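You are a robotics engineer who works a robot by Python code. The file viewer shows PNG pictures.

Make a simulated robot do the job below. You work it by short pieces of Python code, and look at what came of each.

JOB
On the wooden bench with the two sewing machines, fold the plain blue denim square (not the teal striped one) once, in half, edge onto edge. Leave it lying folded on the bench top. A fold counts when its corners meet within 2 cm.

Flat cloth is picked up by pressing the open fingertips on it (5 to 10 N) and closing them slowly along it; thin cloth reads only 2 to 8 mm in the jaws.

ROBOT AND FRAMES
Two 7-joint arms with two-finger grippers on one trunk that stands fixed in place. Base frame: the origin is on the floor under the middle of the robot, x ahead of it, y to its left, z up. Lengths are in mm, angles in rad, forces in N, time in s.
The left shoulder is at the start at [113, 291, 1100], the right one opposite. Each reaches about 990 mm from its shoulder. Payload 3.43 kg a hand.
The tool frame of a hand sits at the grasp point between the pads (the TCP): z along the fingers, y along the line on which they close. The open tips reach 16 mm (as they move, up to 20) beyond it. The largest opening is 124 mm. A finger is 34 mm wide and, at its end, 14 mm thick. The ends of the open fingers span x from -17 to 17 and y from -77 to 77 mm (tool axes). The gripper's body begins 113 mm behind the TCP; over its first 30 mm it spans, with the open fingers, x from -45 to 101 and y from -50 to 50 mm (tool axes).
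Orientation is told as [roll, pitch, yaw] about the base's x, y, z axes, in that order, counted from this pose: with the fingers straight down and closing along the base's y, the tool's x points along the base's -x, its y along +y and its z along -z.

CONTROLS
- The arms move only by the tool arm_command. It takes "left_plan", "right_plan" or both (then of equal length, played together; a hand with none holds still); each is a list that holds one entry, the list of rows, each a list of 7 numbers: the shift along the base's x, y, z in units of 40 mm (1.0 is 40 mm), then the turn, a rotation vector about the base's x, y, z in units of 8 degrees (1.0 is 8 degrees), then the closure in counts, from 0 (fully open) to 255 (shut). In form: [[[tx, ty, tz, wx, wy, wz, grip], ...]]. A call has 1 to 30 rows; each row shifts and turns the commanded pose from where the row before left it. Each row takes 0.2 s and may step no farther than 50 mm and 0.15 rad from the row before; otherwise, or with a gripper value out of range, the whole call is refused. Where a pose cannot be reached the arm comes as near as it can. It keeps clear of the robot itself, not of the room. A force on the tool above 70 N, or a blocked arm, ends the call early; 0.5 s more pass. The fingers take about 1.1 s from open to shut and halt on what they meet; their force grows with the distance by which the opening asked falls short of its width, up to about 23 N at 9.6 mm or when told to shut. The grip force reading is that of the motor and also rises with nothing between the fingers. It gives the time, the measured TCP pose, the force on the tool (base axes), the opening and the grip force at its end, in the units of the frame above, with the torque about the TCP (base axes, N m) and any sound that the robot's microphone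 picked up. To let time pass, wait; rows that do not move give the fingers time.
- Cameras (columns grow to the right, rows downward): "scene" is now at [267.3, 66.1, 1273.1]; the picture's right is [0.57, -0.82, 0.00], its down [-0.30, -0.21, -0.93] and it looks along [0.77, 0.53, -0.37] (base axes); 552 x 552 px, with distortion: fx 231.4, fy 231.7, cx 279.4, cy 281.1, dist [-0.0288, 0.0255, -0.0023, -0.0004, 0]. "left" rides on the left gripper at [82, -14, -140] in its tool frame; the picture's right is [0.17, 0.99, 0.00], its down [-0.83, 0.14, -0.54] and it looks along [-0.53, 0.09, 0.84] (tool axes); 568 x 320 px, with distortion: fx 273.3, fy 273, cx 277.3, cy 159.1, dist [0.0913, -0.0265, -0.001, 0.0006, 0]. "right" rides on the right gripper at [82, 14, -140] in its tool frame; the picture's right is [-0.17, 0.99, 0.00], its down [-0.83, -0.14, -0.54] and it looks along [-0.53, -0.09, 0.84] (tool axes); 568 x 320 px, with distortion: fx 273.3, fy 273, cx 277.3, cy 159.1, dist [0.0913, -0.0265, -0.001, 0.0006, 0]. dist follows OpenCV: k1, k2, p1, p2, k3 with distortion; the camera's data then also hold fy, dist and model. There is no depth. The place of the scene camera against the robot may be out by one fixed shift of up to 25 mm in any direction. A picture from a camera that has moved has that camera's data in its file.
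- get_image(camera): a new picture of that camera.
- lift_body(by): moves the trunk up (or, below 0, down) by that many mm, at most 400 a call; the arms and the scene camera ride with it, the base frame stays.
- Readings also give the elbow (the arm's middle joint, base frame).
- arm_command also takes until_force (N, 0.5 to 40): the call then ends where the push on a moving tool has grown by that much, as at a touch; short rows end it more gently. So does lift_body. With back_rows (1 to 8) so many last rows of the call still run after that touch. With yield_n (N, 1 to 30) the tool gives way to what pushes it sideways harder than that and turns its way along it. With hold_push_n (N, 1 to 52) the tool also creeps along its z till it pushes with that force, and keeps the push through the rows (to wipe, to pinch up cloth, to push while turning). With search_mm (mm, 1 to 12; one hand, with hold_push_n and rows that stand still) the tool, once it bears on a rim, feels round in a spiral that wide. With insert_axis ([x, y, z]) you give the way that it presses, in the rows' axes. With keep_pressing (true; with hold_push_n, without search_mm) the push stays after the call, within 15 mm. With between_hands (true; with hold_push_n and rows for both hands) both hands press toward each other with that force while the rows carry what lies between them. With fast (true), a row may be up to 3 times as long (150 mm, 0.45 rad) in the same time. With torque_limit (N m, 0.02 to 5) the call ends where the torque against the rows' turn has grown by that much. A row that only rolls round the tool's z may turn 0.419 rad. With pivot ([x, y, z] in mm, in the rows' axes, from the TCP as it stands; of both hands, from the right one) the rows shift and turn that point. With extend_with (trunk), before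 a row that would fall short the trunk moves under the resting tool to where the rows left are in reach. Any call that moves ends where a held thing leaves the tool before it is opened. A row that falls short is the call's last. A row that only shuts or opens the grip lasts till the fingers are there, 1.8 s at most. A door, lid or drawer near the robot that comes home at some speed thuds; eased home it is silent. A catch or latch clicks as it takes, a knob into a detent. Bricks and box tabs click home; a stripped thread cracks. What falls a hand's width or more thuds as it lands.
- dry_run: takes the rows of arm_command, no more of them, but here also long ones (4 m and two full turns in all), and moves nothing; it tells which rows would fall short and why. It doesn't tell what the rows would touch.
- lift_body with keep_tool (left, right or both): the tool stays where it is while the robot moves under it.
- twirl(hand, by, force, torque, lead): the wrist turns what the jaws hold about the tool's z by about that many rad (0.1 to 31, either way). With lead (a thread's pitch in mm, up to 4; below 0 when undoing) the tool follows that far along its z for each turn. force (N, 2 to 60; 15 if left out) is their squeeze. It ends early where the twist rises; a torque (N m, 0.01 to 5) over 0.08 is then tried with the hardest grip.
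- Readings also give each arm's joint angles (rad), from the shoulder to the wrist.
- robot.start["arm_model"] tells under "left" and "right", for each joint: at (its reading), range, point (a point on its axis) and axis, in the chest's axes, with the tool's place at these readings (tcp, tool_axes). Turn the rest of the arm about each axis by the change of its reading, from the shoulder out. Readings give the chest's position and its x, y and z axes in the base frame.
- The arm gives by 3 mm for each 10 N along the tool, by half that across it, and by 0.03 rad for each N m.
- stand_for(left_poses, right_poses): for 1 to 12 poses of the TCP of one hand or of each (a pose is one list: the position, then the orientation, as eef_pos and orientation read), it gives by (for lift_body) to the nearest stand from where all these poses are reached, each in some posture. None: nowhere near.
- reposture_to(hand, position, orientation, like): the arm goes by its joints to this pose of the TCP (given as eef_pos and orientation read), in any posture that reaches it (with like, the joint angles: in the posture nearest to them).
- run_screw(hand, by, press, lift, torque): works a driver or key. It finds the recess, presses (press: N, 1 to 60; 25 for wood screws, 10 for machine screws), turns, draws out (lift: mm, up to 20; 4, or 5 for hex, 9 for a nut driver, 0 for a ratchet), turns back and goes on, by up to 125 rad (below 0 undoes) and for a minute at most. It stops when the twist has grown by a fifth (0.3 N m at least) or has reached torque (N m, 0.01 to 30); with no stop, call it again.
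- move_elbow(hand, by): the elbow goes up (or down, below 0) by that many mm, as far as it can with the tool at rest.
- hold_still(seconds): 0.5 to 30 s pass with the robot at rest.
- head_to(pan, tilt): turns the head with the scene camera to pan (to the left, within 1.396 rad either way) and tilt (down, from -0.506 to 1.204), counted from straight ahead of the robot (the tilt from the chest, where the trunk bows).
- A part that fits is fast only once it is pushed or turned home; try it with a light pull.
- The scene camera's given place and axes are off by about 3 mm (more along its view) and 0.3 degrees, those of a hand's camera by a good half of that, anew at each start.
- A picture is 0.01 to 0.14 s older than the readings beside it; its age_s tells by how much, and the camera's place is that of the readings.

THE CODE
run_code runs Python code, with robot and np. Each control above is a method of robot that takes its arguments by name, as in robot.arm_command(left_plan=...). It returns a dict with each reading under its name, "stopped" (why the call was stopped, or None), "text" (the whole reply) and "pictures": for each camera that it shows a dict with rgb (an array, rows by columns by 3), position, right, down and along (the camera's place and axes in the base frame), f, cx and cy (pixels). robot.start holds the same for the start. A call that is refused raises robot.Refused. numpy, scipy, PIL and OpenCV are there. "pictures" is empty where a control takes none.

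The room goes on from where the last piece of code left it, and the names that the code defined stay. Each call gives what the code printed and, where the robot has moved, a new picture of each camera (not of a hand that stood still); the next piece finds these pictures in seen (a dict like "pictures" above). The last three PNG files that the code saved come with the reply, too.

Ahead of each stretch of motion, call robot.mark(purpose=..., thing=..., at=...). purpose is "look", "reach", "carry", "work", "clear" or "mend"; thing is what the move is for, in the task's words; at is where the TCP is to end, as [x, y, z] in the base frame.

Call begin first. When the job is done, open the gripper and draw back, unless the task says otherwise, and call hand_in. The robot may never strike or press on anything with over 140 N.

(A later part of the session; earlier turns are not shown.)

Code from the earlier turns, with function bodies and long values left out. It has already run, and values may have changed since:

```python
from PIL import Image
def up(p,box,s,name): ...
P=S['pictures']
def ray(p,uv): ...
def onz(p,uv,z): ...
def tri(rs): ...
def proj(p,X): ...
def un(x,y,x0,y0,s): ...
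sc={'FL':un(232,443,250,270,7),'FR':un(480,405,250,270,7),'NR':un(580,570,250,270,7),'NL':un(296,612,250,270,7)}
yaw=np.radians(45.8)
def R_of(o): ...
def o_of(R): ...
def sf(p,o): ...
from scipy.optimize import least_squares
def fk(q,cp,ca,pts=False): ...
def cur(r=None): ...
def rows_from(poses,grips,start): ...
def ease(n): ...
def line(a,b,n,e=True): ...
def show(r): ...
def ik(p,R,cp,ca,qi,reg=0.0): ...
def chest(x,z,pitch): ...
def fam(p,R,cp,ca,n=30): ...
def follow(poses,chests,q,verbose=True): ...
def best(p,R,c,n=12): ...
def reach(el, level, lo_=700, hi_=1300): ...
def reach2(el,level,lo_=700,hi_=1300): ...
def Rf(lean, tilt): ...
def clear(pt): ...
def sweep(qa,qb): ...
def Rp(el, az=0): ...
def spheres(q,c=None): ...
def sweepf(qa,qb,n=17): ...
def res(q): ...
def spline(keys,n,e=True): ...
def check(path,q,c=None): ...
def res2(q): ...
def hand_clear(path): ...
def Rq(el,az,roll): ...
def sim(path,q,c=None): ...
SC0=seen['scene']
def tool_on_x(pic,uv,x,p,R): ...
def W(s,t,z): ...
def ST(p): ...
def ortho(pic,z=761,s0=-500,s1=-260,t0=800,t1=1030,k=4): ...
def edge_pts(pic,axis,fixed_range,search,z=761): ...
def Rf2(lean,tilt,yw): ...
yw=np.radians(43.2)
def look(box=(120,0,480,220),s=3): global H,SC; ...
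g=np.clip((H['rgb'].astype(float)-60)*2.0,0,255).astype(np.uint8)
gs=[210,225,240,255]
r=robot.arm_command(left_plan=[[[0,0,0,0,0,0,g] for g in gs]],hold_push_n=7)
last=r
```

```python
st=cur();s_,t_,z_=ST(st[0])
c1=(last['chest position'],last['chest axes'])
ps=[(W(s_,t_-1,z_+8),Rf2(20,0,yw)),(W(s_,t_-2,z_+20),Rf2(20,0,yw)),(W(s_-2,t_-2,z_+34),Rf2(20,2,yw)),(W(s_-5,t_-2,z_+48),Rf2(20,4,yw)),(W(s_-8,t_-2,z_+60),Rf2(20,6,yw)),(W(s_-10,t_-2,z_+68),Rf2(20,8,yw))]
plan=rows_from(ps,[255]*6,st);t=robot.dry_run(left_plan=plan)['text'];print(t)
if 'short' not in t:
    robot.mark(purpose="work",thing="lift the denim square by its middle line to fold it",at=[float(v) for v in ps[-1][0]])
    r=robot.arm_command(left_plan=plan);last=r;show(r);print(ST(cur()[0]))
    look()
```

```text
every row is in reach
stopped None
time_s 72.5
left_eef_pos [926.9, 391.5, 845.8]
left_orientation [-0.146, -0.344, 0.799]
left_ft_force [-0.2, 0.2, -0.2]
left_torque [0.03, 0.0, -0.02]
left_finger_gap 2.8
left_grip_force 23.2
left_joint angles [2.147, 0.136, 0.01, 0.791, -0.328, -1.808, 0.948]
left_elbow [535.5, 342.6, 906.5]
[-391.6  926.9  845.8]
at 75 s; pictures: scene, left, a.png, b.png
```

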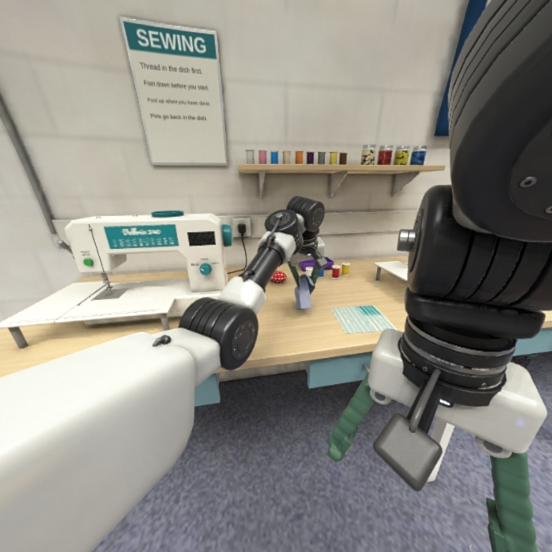

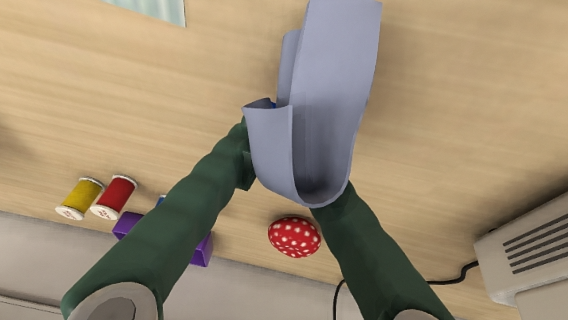

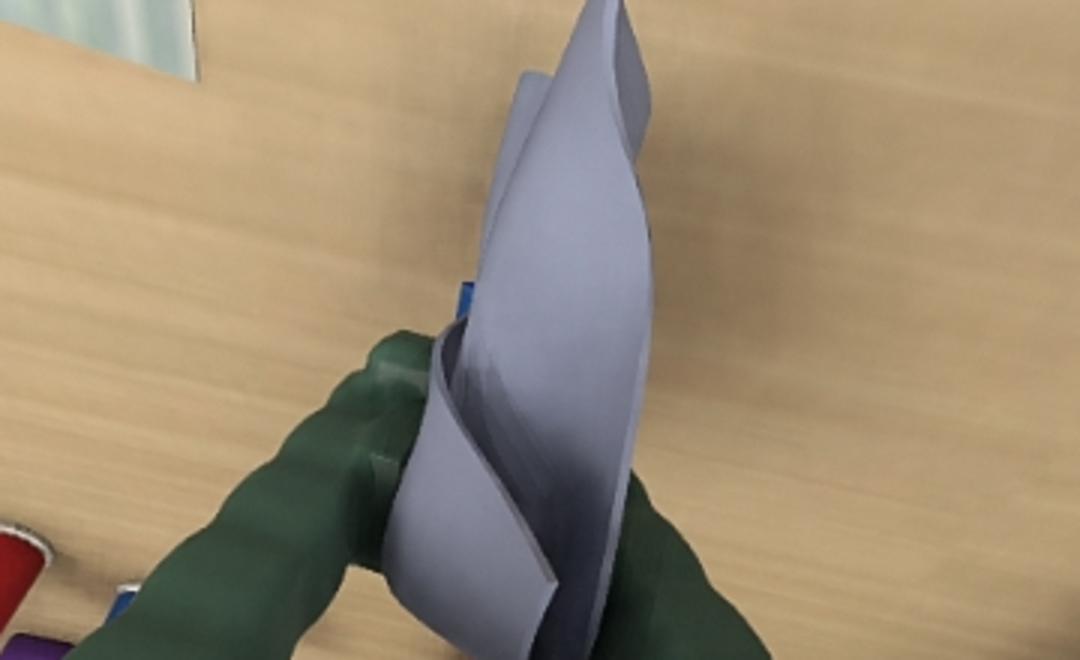

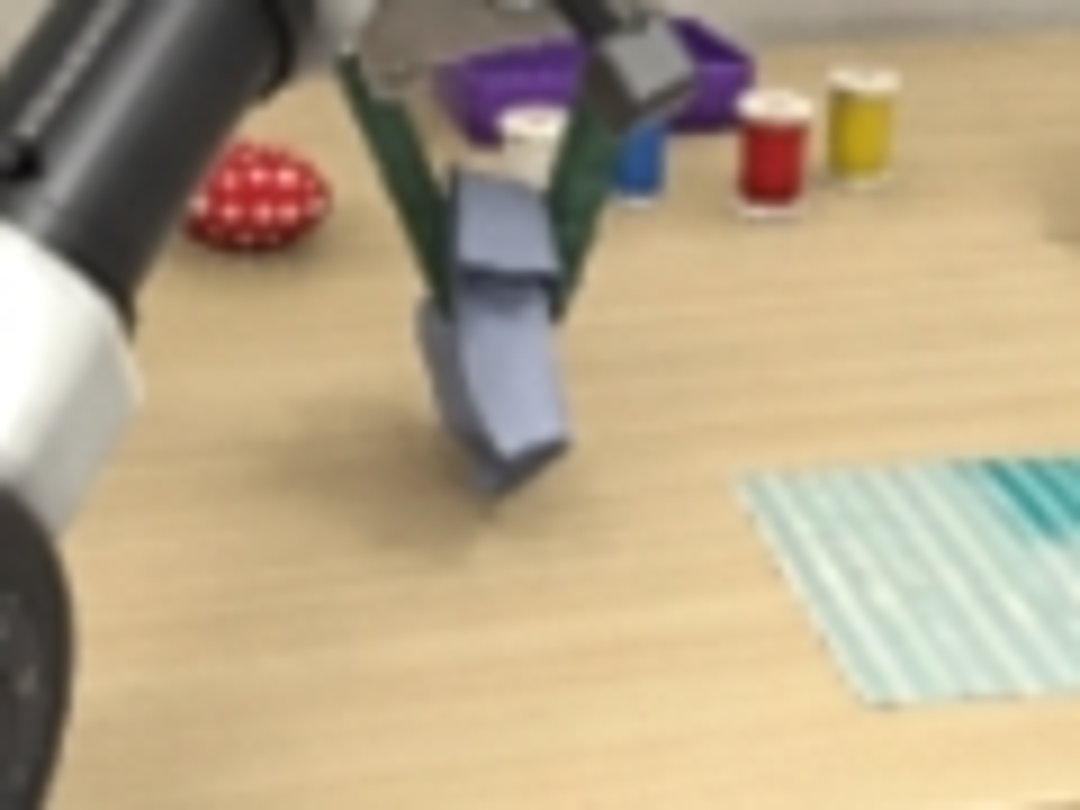

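```python
def series(n=4,name='a.png',box=(150,0,450,240),s=1.6):
    ims=[]
    for i in range(n):
        g=robot.get_image(camera='left');im=Image.fromarray(g['pictures']['left']['rgb']).crop(box)
        ims.append(np.array(im.resize((int(im.width*s),int(im.height*s)),Image.BICUBIC)));print(g.get('time_s'),end=' ')
    Image.fromarray(np.vstack([np.hstack(ims[:n//2]),np.hstack(ims[n//2:])])).save(name)
series(6)
```

```text
None None None None None None
at 83 s; pictures: a.png
```

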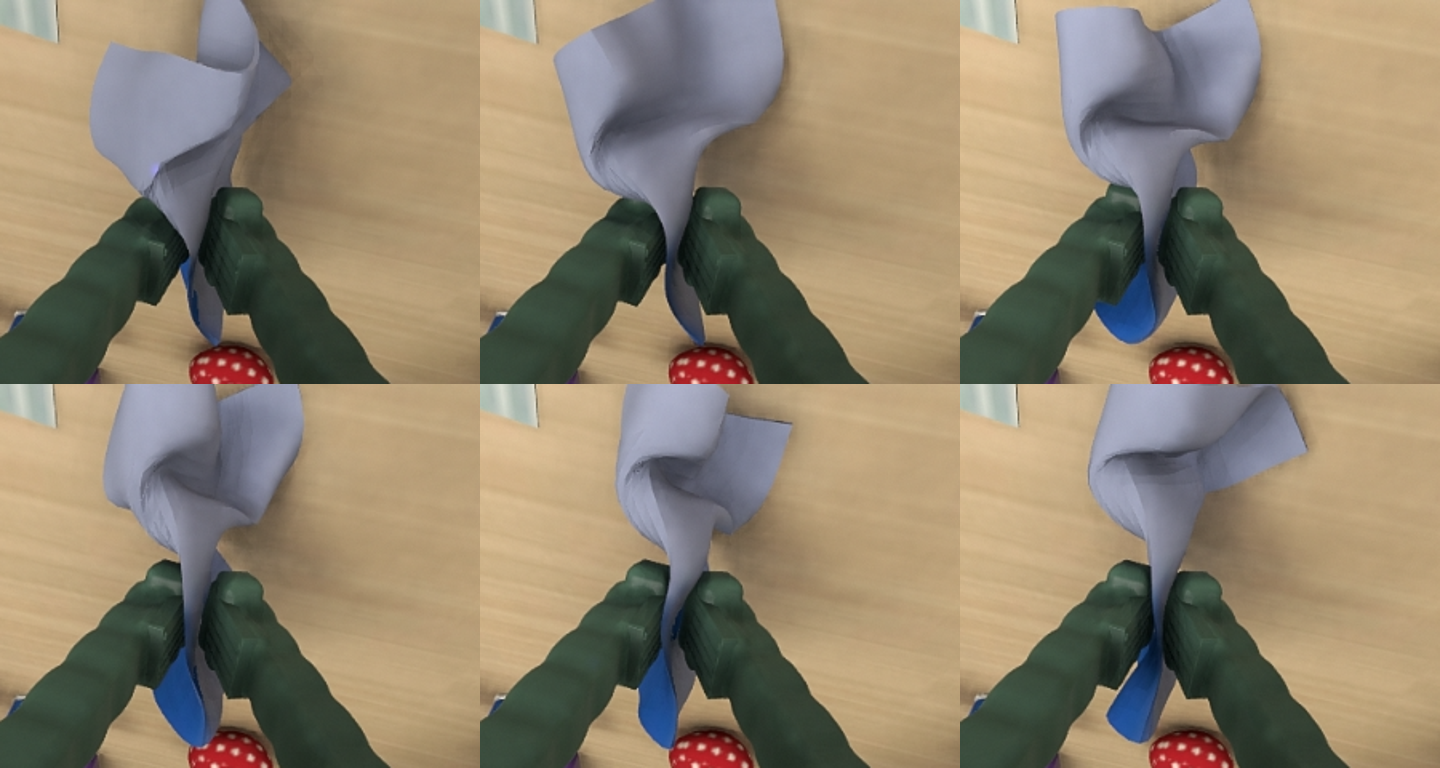

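```python
robot.mark(purpose="mend",thing="ease the squeeze on the denim square",at=[float(v) for v in cur()[0]])
r=robot.arm_command(left_plan=[[[0,0,0,0,0,0,247]]]);last=r;show(r)
series(4)
SC=robot.get_image(camera='scene')['pictures']['scene'];up(SC,(250,245,370,335),9,'b.png')
```

```text
stopped None
time_s 84.0
left_eef_pos [926.4, 391.4, 846.2]
left_orientation [-0.141, -0.343, 0.798]
left_ft_force [-0.7, 0.5, -0.6]
left_torque [0.05, -0.03, 0.01]
left_finger_gap 2.8
left_grip_force 0.0
left_joint angles [2.147, 0.134, 0.009, 0.791, -0.326, -1.812, 0.949]
left_elbow [530.6, 343.1, 905.7]
None None None None
at 86 s; pictures: scene, a.png, b.png
```

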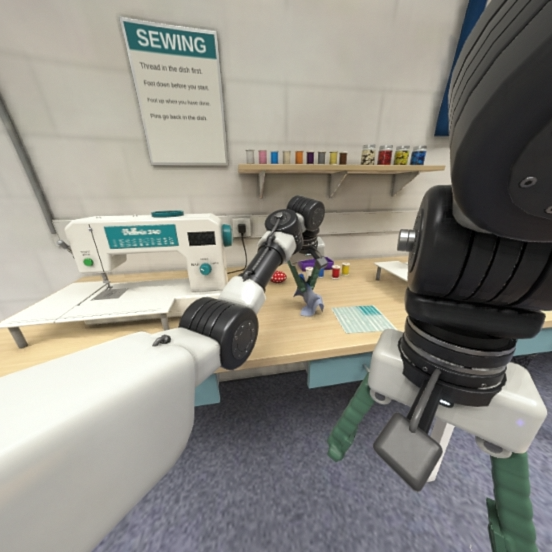

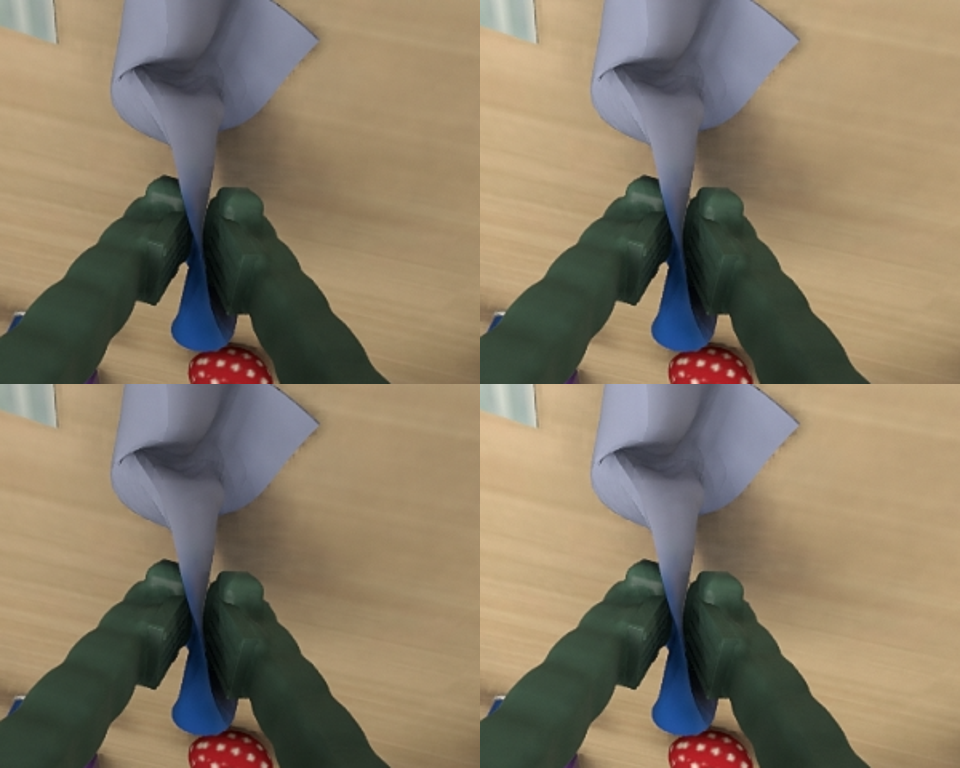

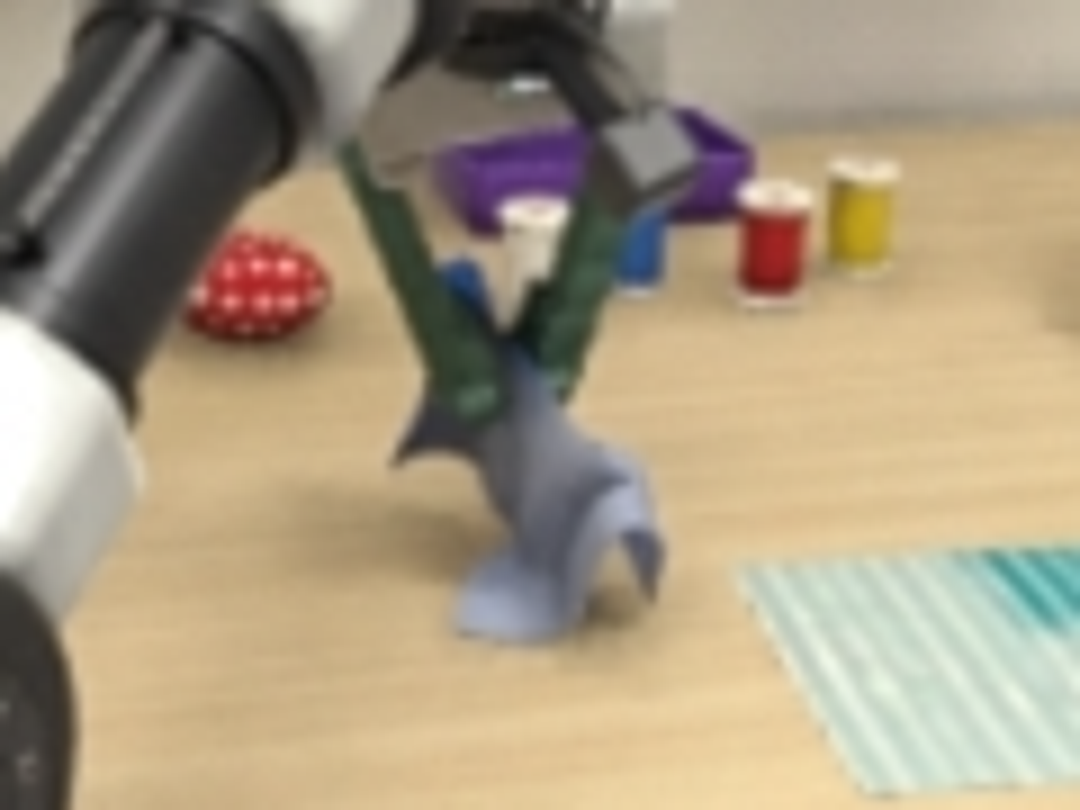

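```python
H=robot.get_image(camera='left')['pictures']['left'];H6,SC6=H,SC
g=np.clip((H['rgb'].astype(float)-40)*1.6,0,255).astype(np.uint8)
Image.fromarray(g).crop((190,0,380,240)).resize((950,1200),Image.LANCZOS).save('a.png')
# average a few scene pictures to cut the grain
def avg(cam,n=5):
    ps_=[robot.get_image(camera=cam)['pictures'][cam] for _ in range(n)]
    o=dict(ps_[-1]);o['rgb']=np.mean([p['rgb'] for p in ps_],0).astype(np.uint8);return o
SC=avg('scene')
Image.fromarray(SC['rgb']).crop((280,262,340,325)).resize((1080,1134),Image.LANCZOS).save('b.png')
print(tri([ray(H,un(318,41,150,0,1.6)),ray(SC,un(455,632,250,245,9))]),ST(onz(H,un(318,41,150,0,1.6),761)))
```

```text
(array([883.38732195, 381.234275  , 751.62729972]), [3.9, 3.9]) [-365.1  887.1  761. ]
at 86 s; pictures: a.png, b.png
```

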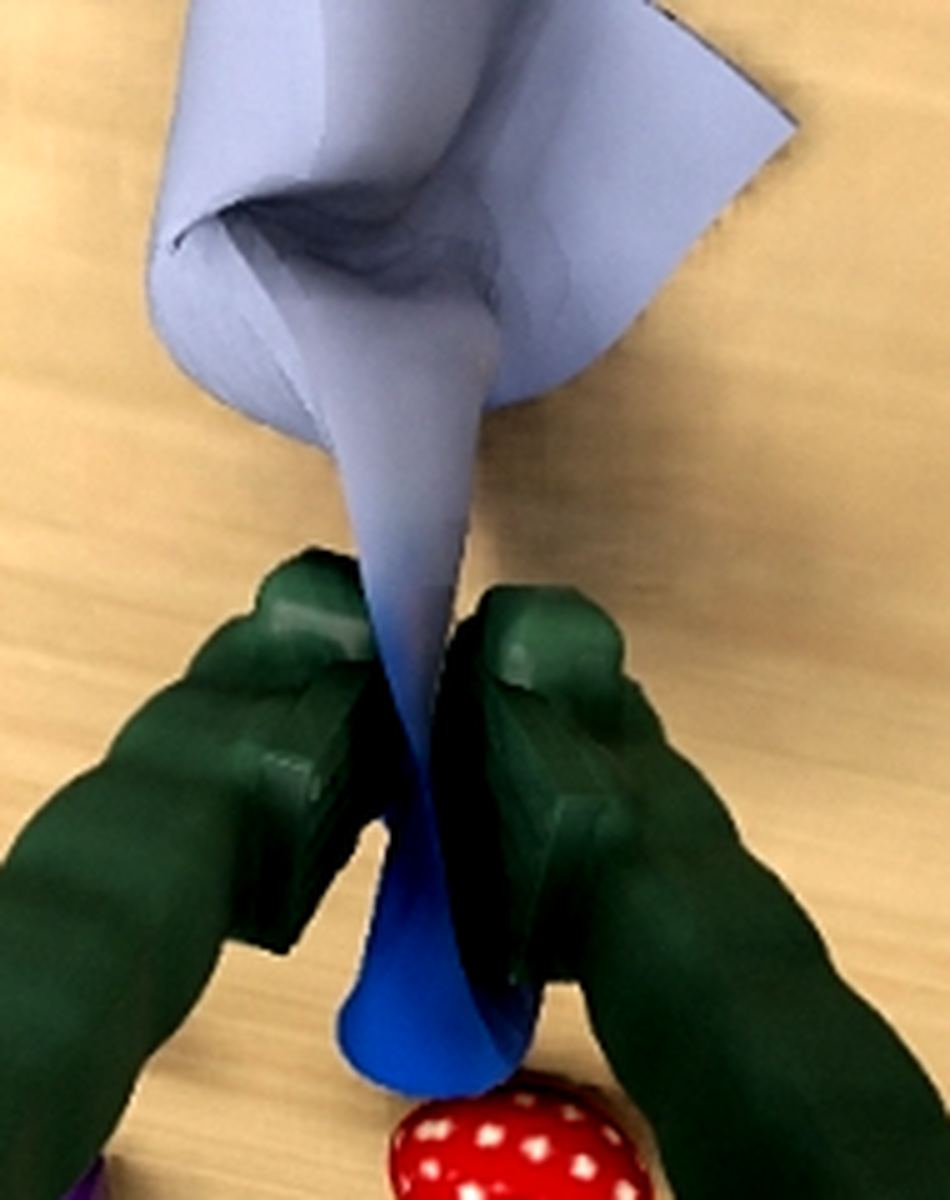

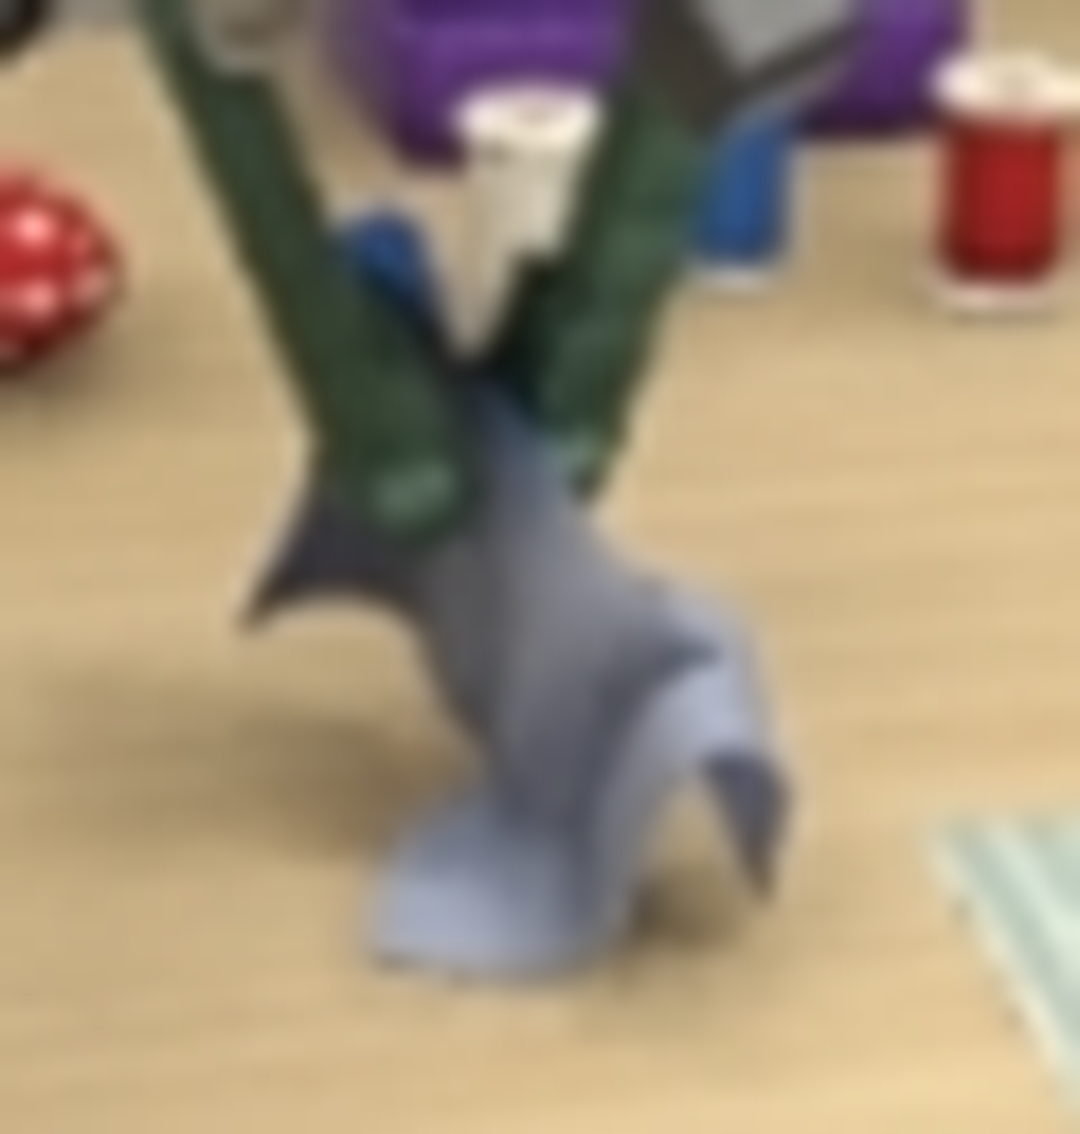

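```python
c1=(last['chest position'],last['chest axes']);q1=np.array(last['left_joint angles'])
for s in (-380,-350,-320,-290):
    row=[]
    for t in (850,880,910,940):
        bestl=None
        for lean in range(0,40,2):
            q,e=ik(W(s,t,782),Rf2(lean,0,yaw),*c1,np.array([2.2,0.12,-0.15,0.55,-0.3,-1.75,1.0]),reg=0.003)
            if e<2e-3 and q[3]>0.36 and q[5]>-1.96: bestl=(lean,round(q[3],2),round(q[5],2));break
        row.append((t,bestl))
    print(s,row)
```

```text
-380 [(850, (34, np.float64(1.33), np.float64(-1.96))), (880, (2, np.float64(0.44), np.float64(-1.88))), (910, (8, np.float64(0.37), np.float64(-1.76))), (940, (16, np.float64(0.44), np.float64(-1.67)))]
-350 [(850, None), (880, (30, np.float64(1.29), np.float64(-1.96))), (910, (4, np.float64(0.47), np.float64(-1.87))), (940, (10, np.float64(0.4), np.float64(-1.74)))]
-320 [(850, None), (880, (38, np.float64(1.49), np.float64(-1.95))), (910, (26, np.float64(1.22), np.float64(-1.95))), (940, (6, np.float64(0.46), np.float64(-1.83)))]
-290 [(850, None), (880, None), (910, (32, np.float64(1.4), np.float64(-1.96))), (940, (2, np.float64(0.49), np.float64(-1.91)))]
at 86 s; pictures: none, as the robot has not moved
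```

```python
st=cur()
keys=[st,(W(-380,962,826),Rf2(27,5,yaw)),(W(-368,992,796),Rf2(31,0,yaw))]
ps=spline(keys,9)
plan=rows_from(ps,[247]*9,st);t=robot.dry_run(left_plan=plan)['text'];print(t)
q=check(ps[::2],q1);print(hand_clear(ps))
if 'short' not in t and q[3]>0.38:
    robot.mark(purpose="mend",thing="lay the denim square out flat again",at=[float(v) for v in ps[-1][0]])
    r=robot.arm_command(left_plan=plan);last=r;show(r);print(ST(cur()[0]))
    look()
```

```text
every row is in reach
[929. 396. 844.] [ 2.15  0.15 -0.01  0.78 -0.32 -1.79  0.95] 0.0 [532. 346. 908.] [117. 221. 105.]
[937. 412. 835.] [ 2.13  0.17 -0.09  0.78 -0.31 -1.74  0.98] 0.0 [530. 354. 902.] [116. 212.  98.]
[945. 430. 822.] [ 2.13  0.2  -0.18  0.75 -0.3  -1.67  1.  ] 0.0 [528. 363. 899.] [114. 204.  93.]
[952. 445. 807.] [ 2.14  0.22 -0.25  0.69 -0.29 -1.61  0.99] 0.0 [528. 368. 903.] [111. 200.  91.]
[955. 455. 796.] [ 2.14  0.23 -0.3   0.64 -0.28 -1.57  0.99] 0.0 [528. 369. 905.] [110. 200.  77.]
10.0
stopped None
time_s 87.9
left_eef_pos [954.3, 453.8, 795.1]
left_orientation [0.0, -0.54, 0.795]
left_ft_force [0.5, 0.4, -0.2]
left_torque [-0.01, 0.02, -0.01]
left_finger_gap 3.2
left_grip_force 0.3
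left_joint angles [2.138, 0.23, -0.3, 0.654, -0.276, -1.574, 0.988]
left_elbow [528.9, 368.4, 902.4]
[-367.8  990.6  795.1]
at 88 s; pictures: scene, left, a.png, b.png
```

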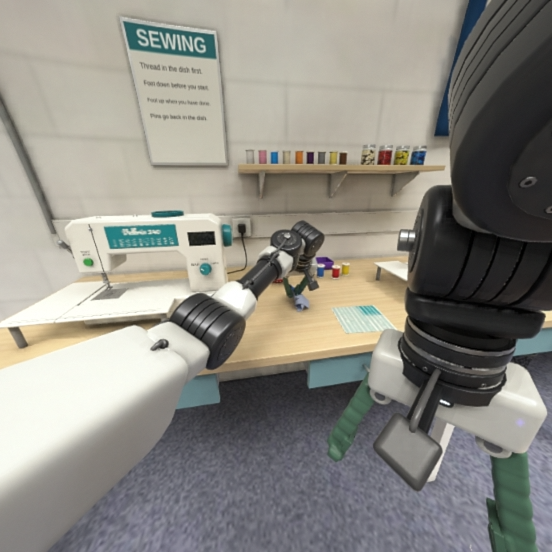

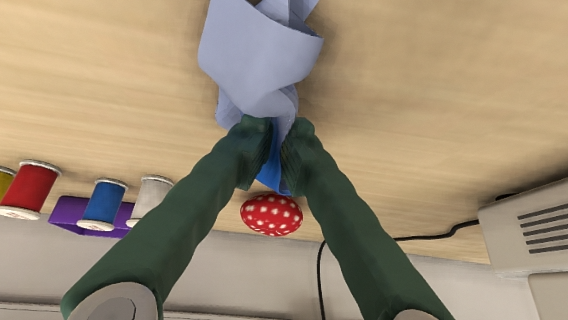

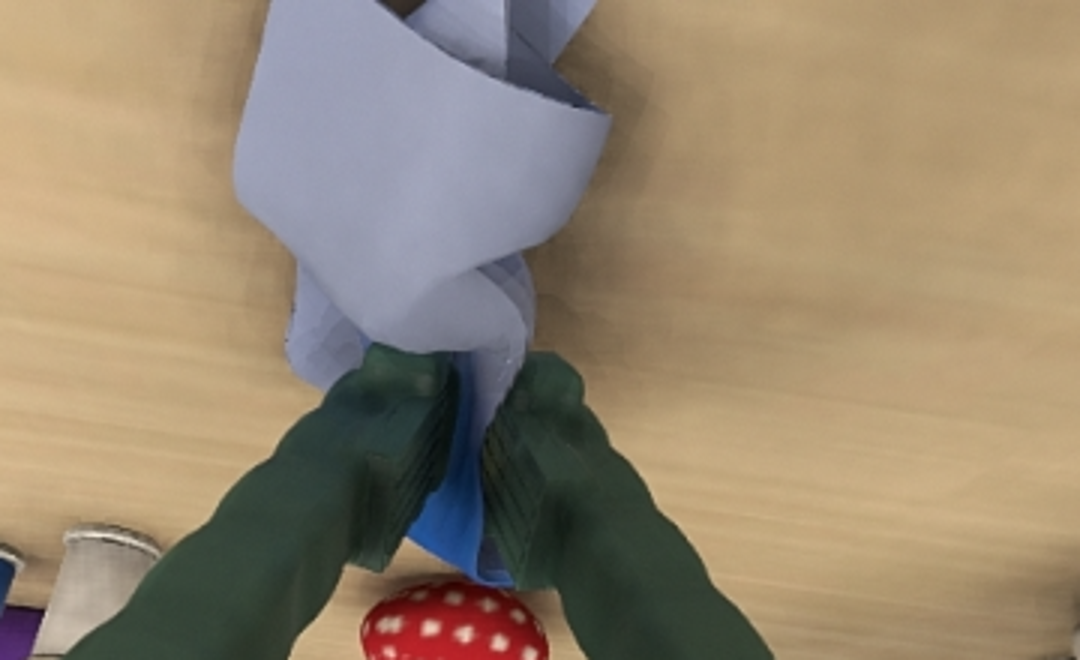

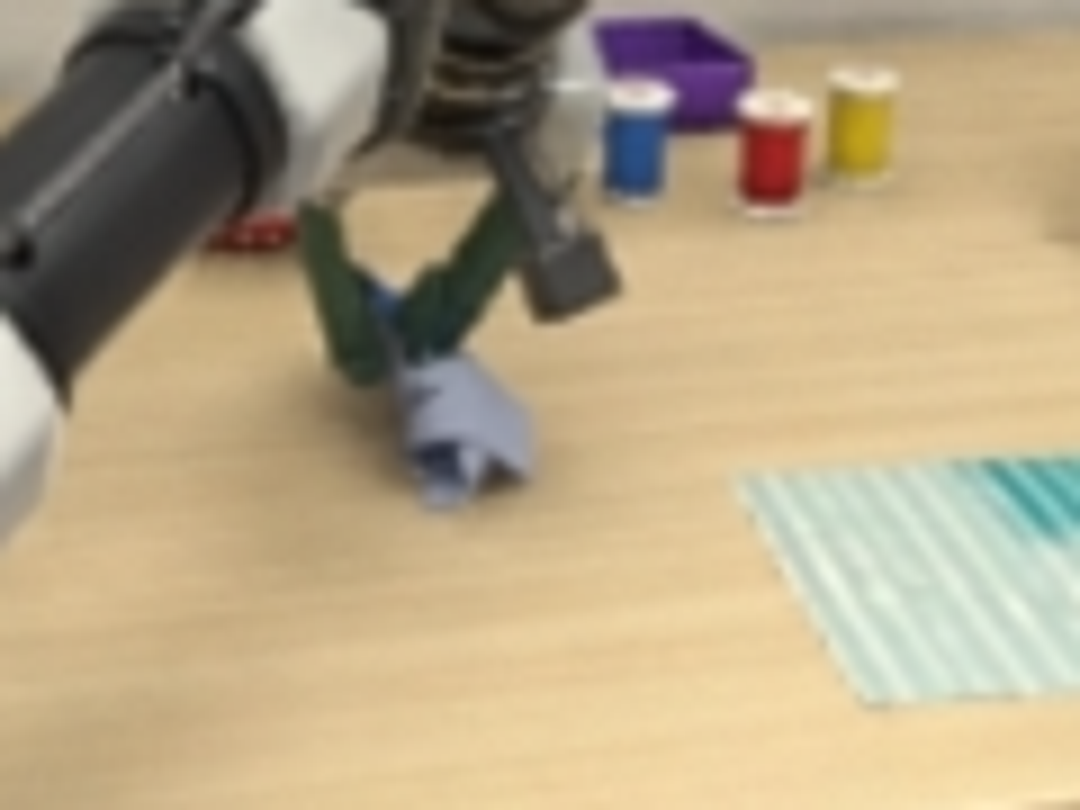

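```python
st=cur();s_,t_,z_=ST(st[0])
ps=[(W(s_,t_,z_+1),Rf2(31,0,yaw)),(W(s_,t_,z_+3),Rf2(31,0,yaw)),(W(s_,t_-1,z_+8),Rf2(31,0,yaw)),(W(s_,t_-4,z_+20),Rf2(30,0,yaw)),(W(s_,t_-12,z_+38),Rf2(28,0,yaw)),(W(s_,t_-26,z_+54),Rf2(25,0,yaw)),(W(s_,t_-42,z_+64),Rf2(22,0,yaw)),(W(s_,t_-55,z_+68),Rf2(20,0,yaw))]
gs=[215,175,130,90,50,20,0,0]
plan=rows_from(ps,gs,st);t=robot.dry_run(left_plan=plan)['text'];print(t)
q1=np.array(last['left_joint angles']);q=check(ps[1::2],q1)
if 'short' not in t:
    robot.mark(purpose="mend",thing="let the denim square spread flat",at=[float(v) for v in ps[-1][0]])
    r=robot.arm_command(left_plan=plan);last=r;show(r);print(ST(cur()[0]))
    look()
```

```text
every row is in reach
[954. 454. 798.] [ 2.14  0.23 -0.3   0.65 -0.28 -1.58  0.99] 0.0 [528. 369. 904.] [110. 199.  79.]
[952. 451. 815.] [ 2.17  0.22 -0.28  0.64 -0.28 -1.61  0.98] 0.0 [530. 367. 916.] [111. 205.  98.]
[936. 435. 849.] [ 2.25  0.19 -0.21  0.59 -0.29 -1.71  0.95] 0.0 [533. 358. 945.] [114. 223. 134.]
[916. 414. 863.] [ 2.25  0.16 -0.12  0.63 -0.29 -1.83  0.94] 0.0 [535. 349. 948.] [121. 232. 139.]
stopped None
time_s 90.1
left_eef_pos [914.4, 414.4, 864.4]
left_orientation [-0.005, -0.351, 0.808]
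left_ft_force [-0.3, 0.3, 0.0]
left_torque [-0.03, 0.04, 0.0]
left_finger_gap 124.0
left_grip_force 0.0
left_joint angles [2.244, 0.162, -0.124, 0.651, -0.279, -1.845, 0.939]
left_elbow [537.8, 349.4, 944.5]
[-366.6  934.6  864.4]
at 90 s; pictures: scene, left, a.png, b.png
```

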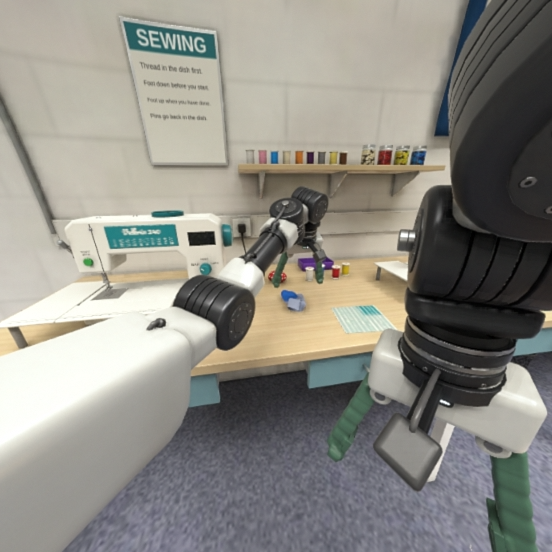

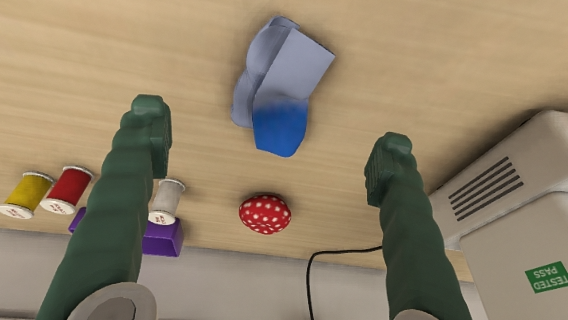

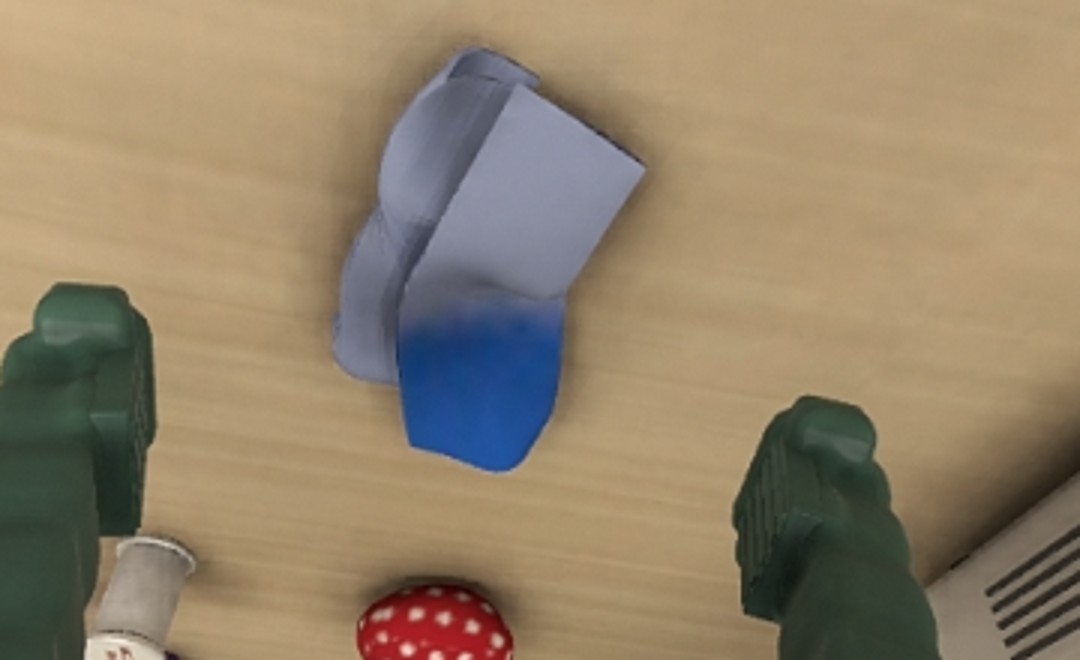

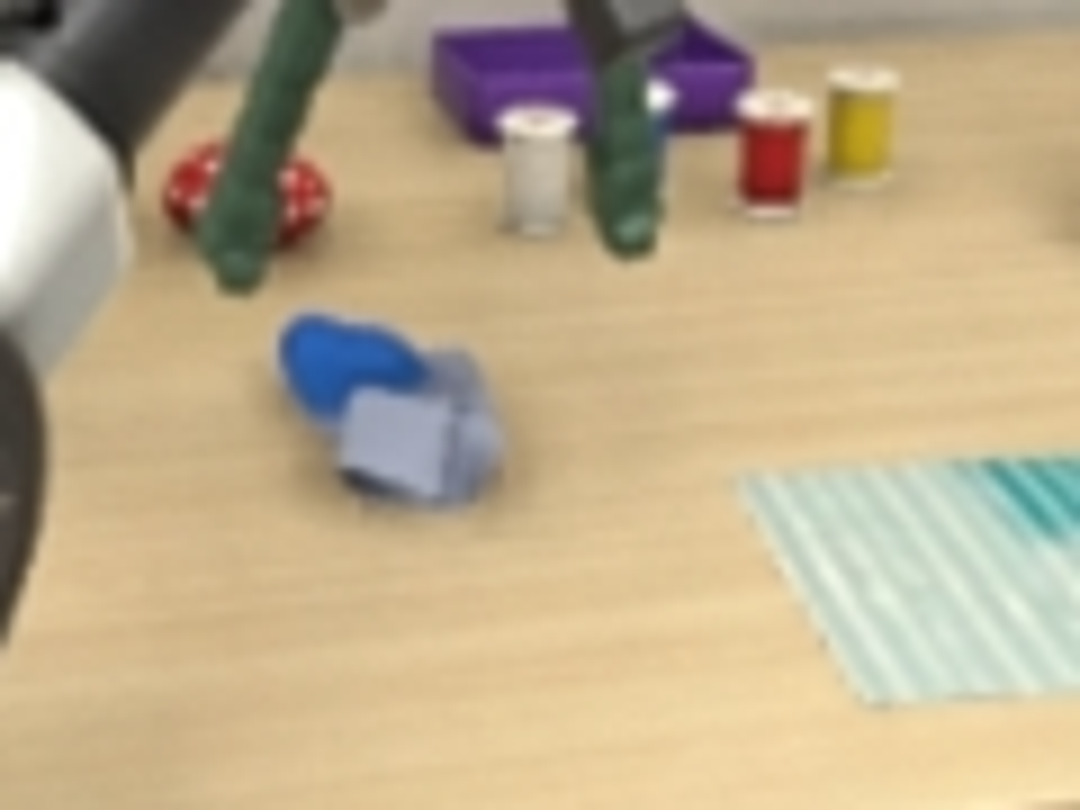

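```python
H=avg('left');SC=avg('scene');H7,SC7=H,SC
g=np.clip((H['rgb'].astype(float)-40)*1.6,0,255).astype(np.uint8)
Image.fromarray(g).crop((215,5,355,165)).resize((1120,1280),Image.LANCZOS).save('a.png')
Image.fromarray(SC['rgb']).crop((272,282,316,318)).resize((1100,900),Image.LANCZOS).save('b.png')
Image.fromarray(ortho(H,z=775,s0=-460,s1=-270,t0=870,t1=1090,k=4)).save('c.png')
```

```text
at 90 s; pictures: a.png, b.png, c.png
```

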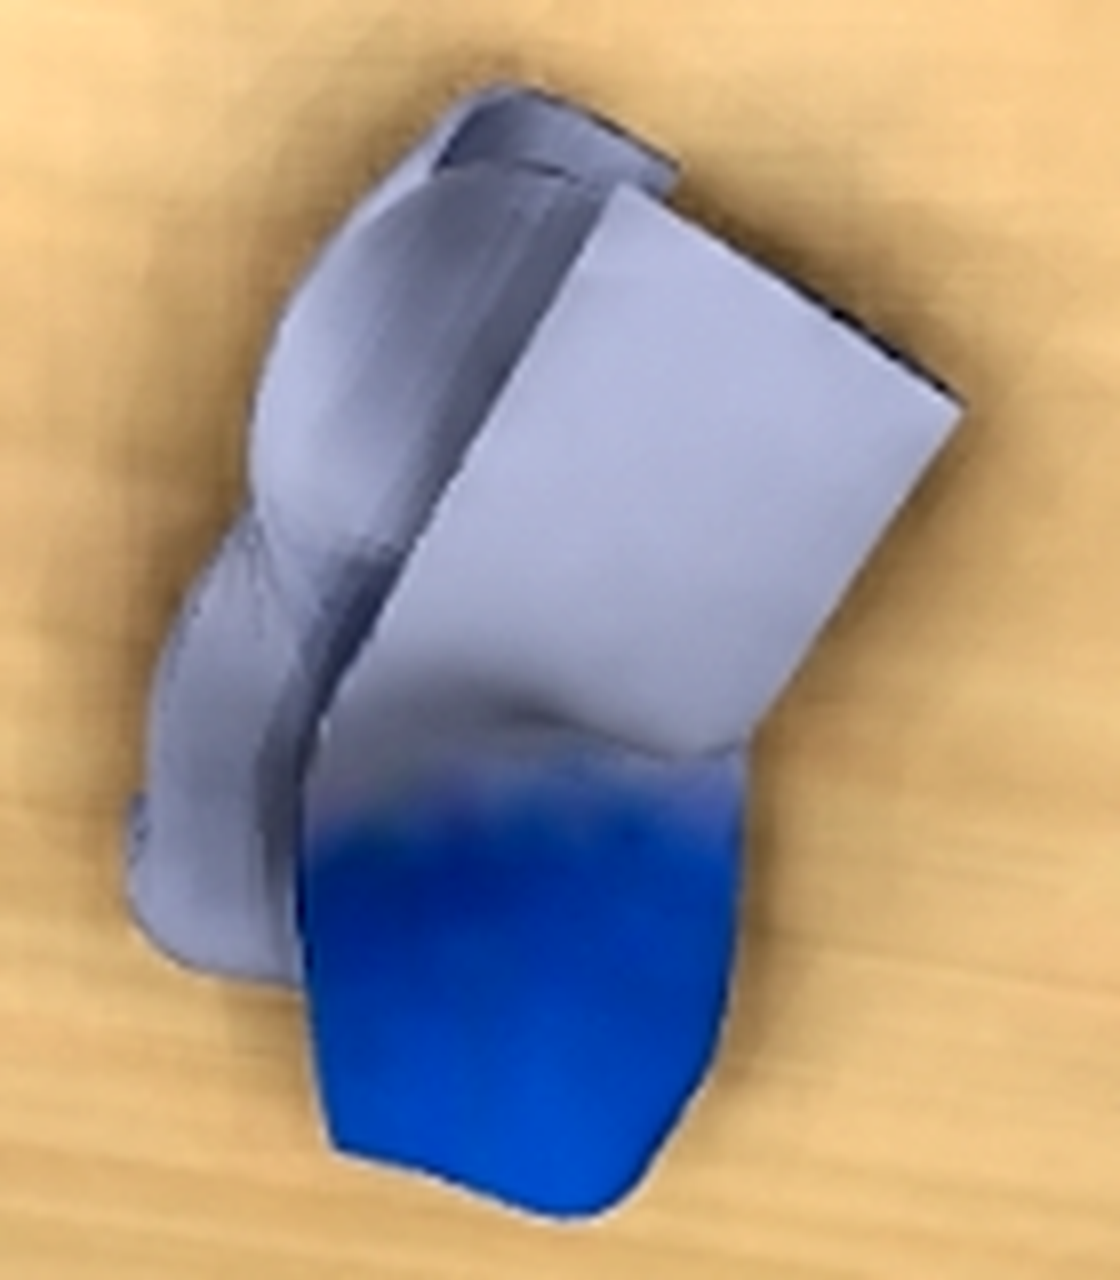

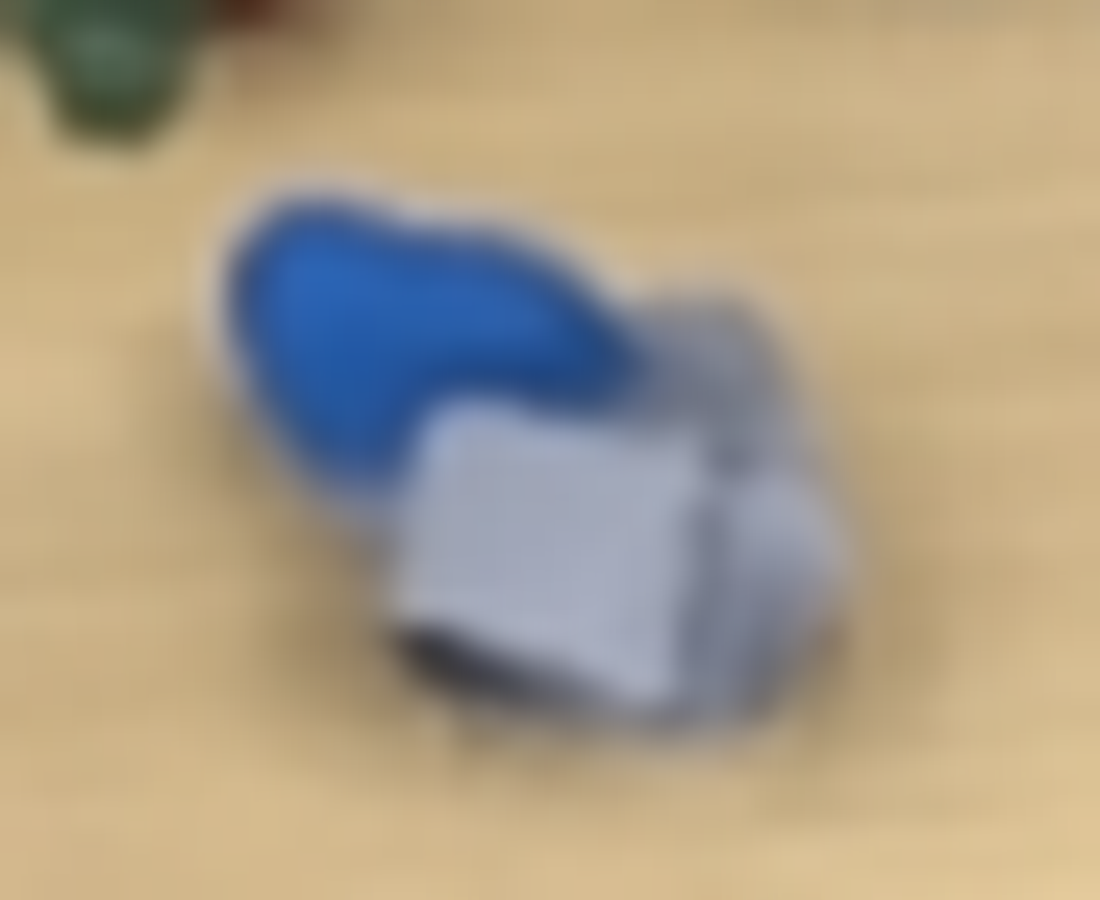

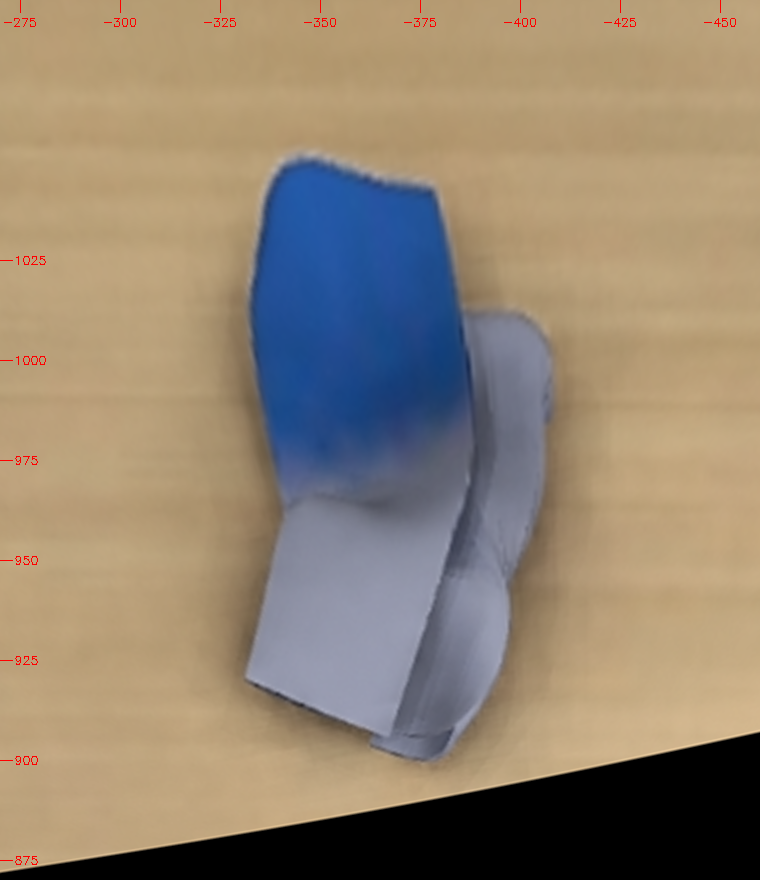

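```python
# scene offset from the flat square: start picture and SC0 against the hand camera's corners
true={'NL':W(-300.9,841,761),'FL':W(-300.3,990.1,761),'FR':W(-452.3,993,761),'NR':W(-450.6,843,761)}
sc0={'FL':un(242,579,240,220,7),'FR':un(522,548,240,220,7),'NR':un(635,697,240,220,7),'NL':un(305,737,240,220,7)}
def shifted(p,d):
    o=dict(p);o['position']=np.array(p['position'])+d;return o
def f(d): return np.r_[np.concatenate([proj(shifted(SC0,d),true[k])[0]-sc0[k] for k in true]+[proj(shifted(P['scene'],d),true[k])[0]-sc[k] for k in true]),d*0.02]
s=least_squares(f,np.zeros(3));dS=s.x;print(dS.round(1),s.fun.round(1))
SCc=shifted(SC7,dS)
pairs={'NR':((620,182),(660,715)),'v1 near':((966,408),(392,618)),'FR':((333,1145),(500,228)),'v1 far':((600,1215),(290,200)),'v1 kink':((755,735),(440,400)),'right bulge':((250,440),(850,560)),'far right':((140,915),(745,305))}
for k,(a,b) in pairs.items():
    x,e=tri([ray(H7,un(*a,215,5,8)),ray(SCc,un(*b,272,282,25))]);print(k,ST(x),e)
```

```text
[-8.8  0.2 13.9] [ 0.  -0.3  0.1  0.1  0.6  0.5  0.  -0.  -0.5 -0.1 -0.5 -0.5  0.2  0.4
  0.1 -0.  -0.2  0.   0.3]
NR [-365.9  911.4  764.7] [0.5, 0.5]
v1 near [-331.4  918.7  778.6] [0.6, 0.6]
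FR [-377.4 1042.6  775.8] [1.6, 1.6]
v1 far [-342.1 1033.6  787.6] [0.9, 0.9]
v1 kink [-344.1  945.4  796.1] [1.0, 1.0]
right bulge [-398.6  939.2  770.7] [1.2, 1.2]
far right [-403.9  999.9  780.1] [1.8, 1.8]
at 90 s; pictures: none, as the robot has not moved
```

```python
st=cur();q1=np.array(last['left_joint angles']);c1=(last['chest position'],last['chest axes'])
Rg=Rf2(24,0,yaw)
keys=[st,(W(-358,968,830),Rg),(W(-357,974,800),Rg)]
ps=spline(keys,7)
gs=[30,60,90,115,128,128,128]
plan=rows_from(ps,gs,st);t=robot.dry_run(left_plan=plan)['text'];print(t)
q=check(ps[::2]+[(W(-357,976,786),Rg)],q1)
if 'short' not in t and q[3]>0.36:
    robot.mark(purpose="mend",thing="take the top strip of the denim square to shake out the Z",at=[float(v) for v in W(-357,976,788)])
    r=robot.arm_command(left_plan=plan);last=r;show(r);print(ST(cur()[0]))
    look(box=(170,0,410,200),s=5)
```

```text
every row is in reach
[918. 420. 860.] [ 2.24  0.17 -0.13  0.65 -0.28 -1.82  0.93] 0.0 [534. 352. 943.] [118. 227. 133.]
[927. 437. 843.] [ 2.22  0.2  -0.16  0.64 -0.29 -1.76  0.93] 0.0 [532. 361. 934.] [108. 217. 124.]
[933. 447. 819.] [ 2.19  0.21 -0.18  0.63 -0.28 -1.7   0.93] 0.0 [531. 366. 922.] [101. 208. 112.]
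[935. 449. 800.] [ 2.16  0.22 -0.19  0.63 -0.28 -1.67  0.94] 0.0 [529. 367. 913.] [ 99. 203.  97.]
[936. 451. 786.] [ 2.14  0.22 -0.19  0.63 -0.28 -1.65  0.94] 0.0 [528. 368. 906.] [ 98. 201.  83.]
stopped None
time_s 91.9
left_eef_pos [937.9, 450.8, 798.6]
left_orientation [0.004, -0.419, 0.799]
left_ft_force [-0.2, -0.4, -0.3]
left_torque [0.0, -0.02, 0.0]
left_finger_gap 61.8
left_grip_force 0.2
left_joint angles [2.176, 0.213, -0.197, 0.595, -0.264, -1.658, 0.923]
left_elbow [531.8, 367.0, 916.6]
[-358.1  977.1  798.6]
at 92 s; pictures: scene, left, a.png, b.png
```

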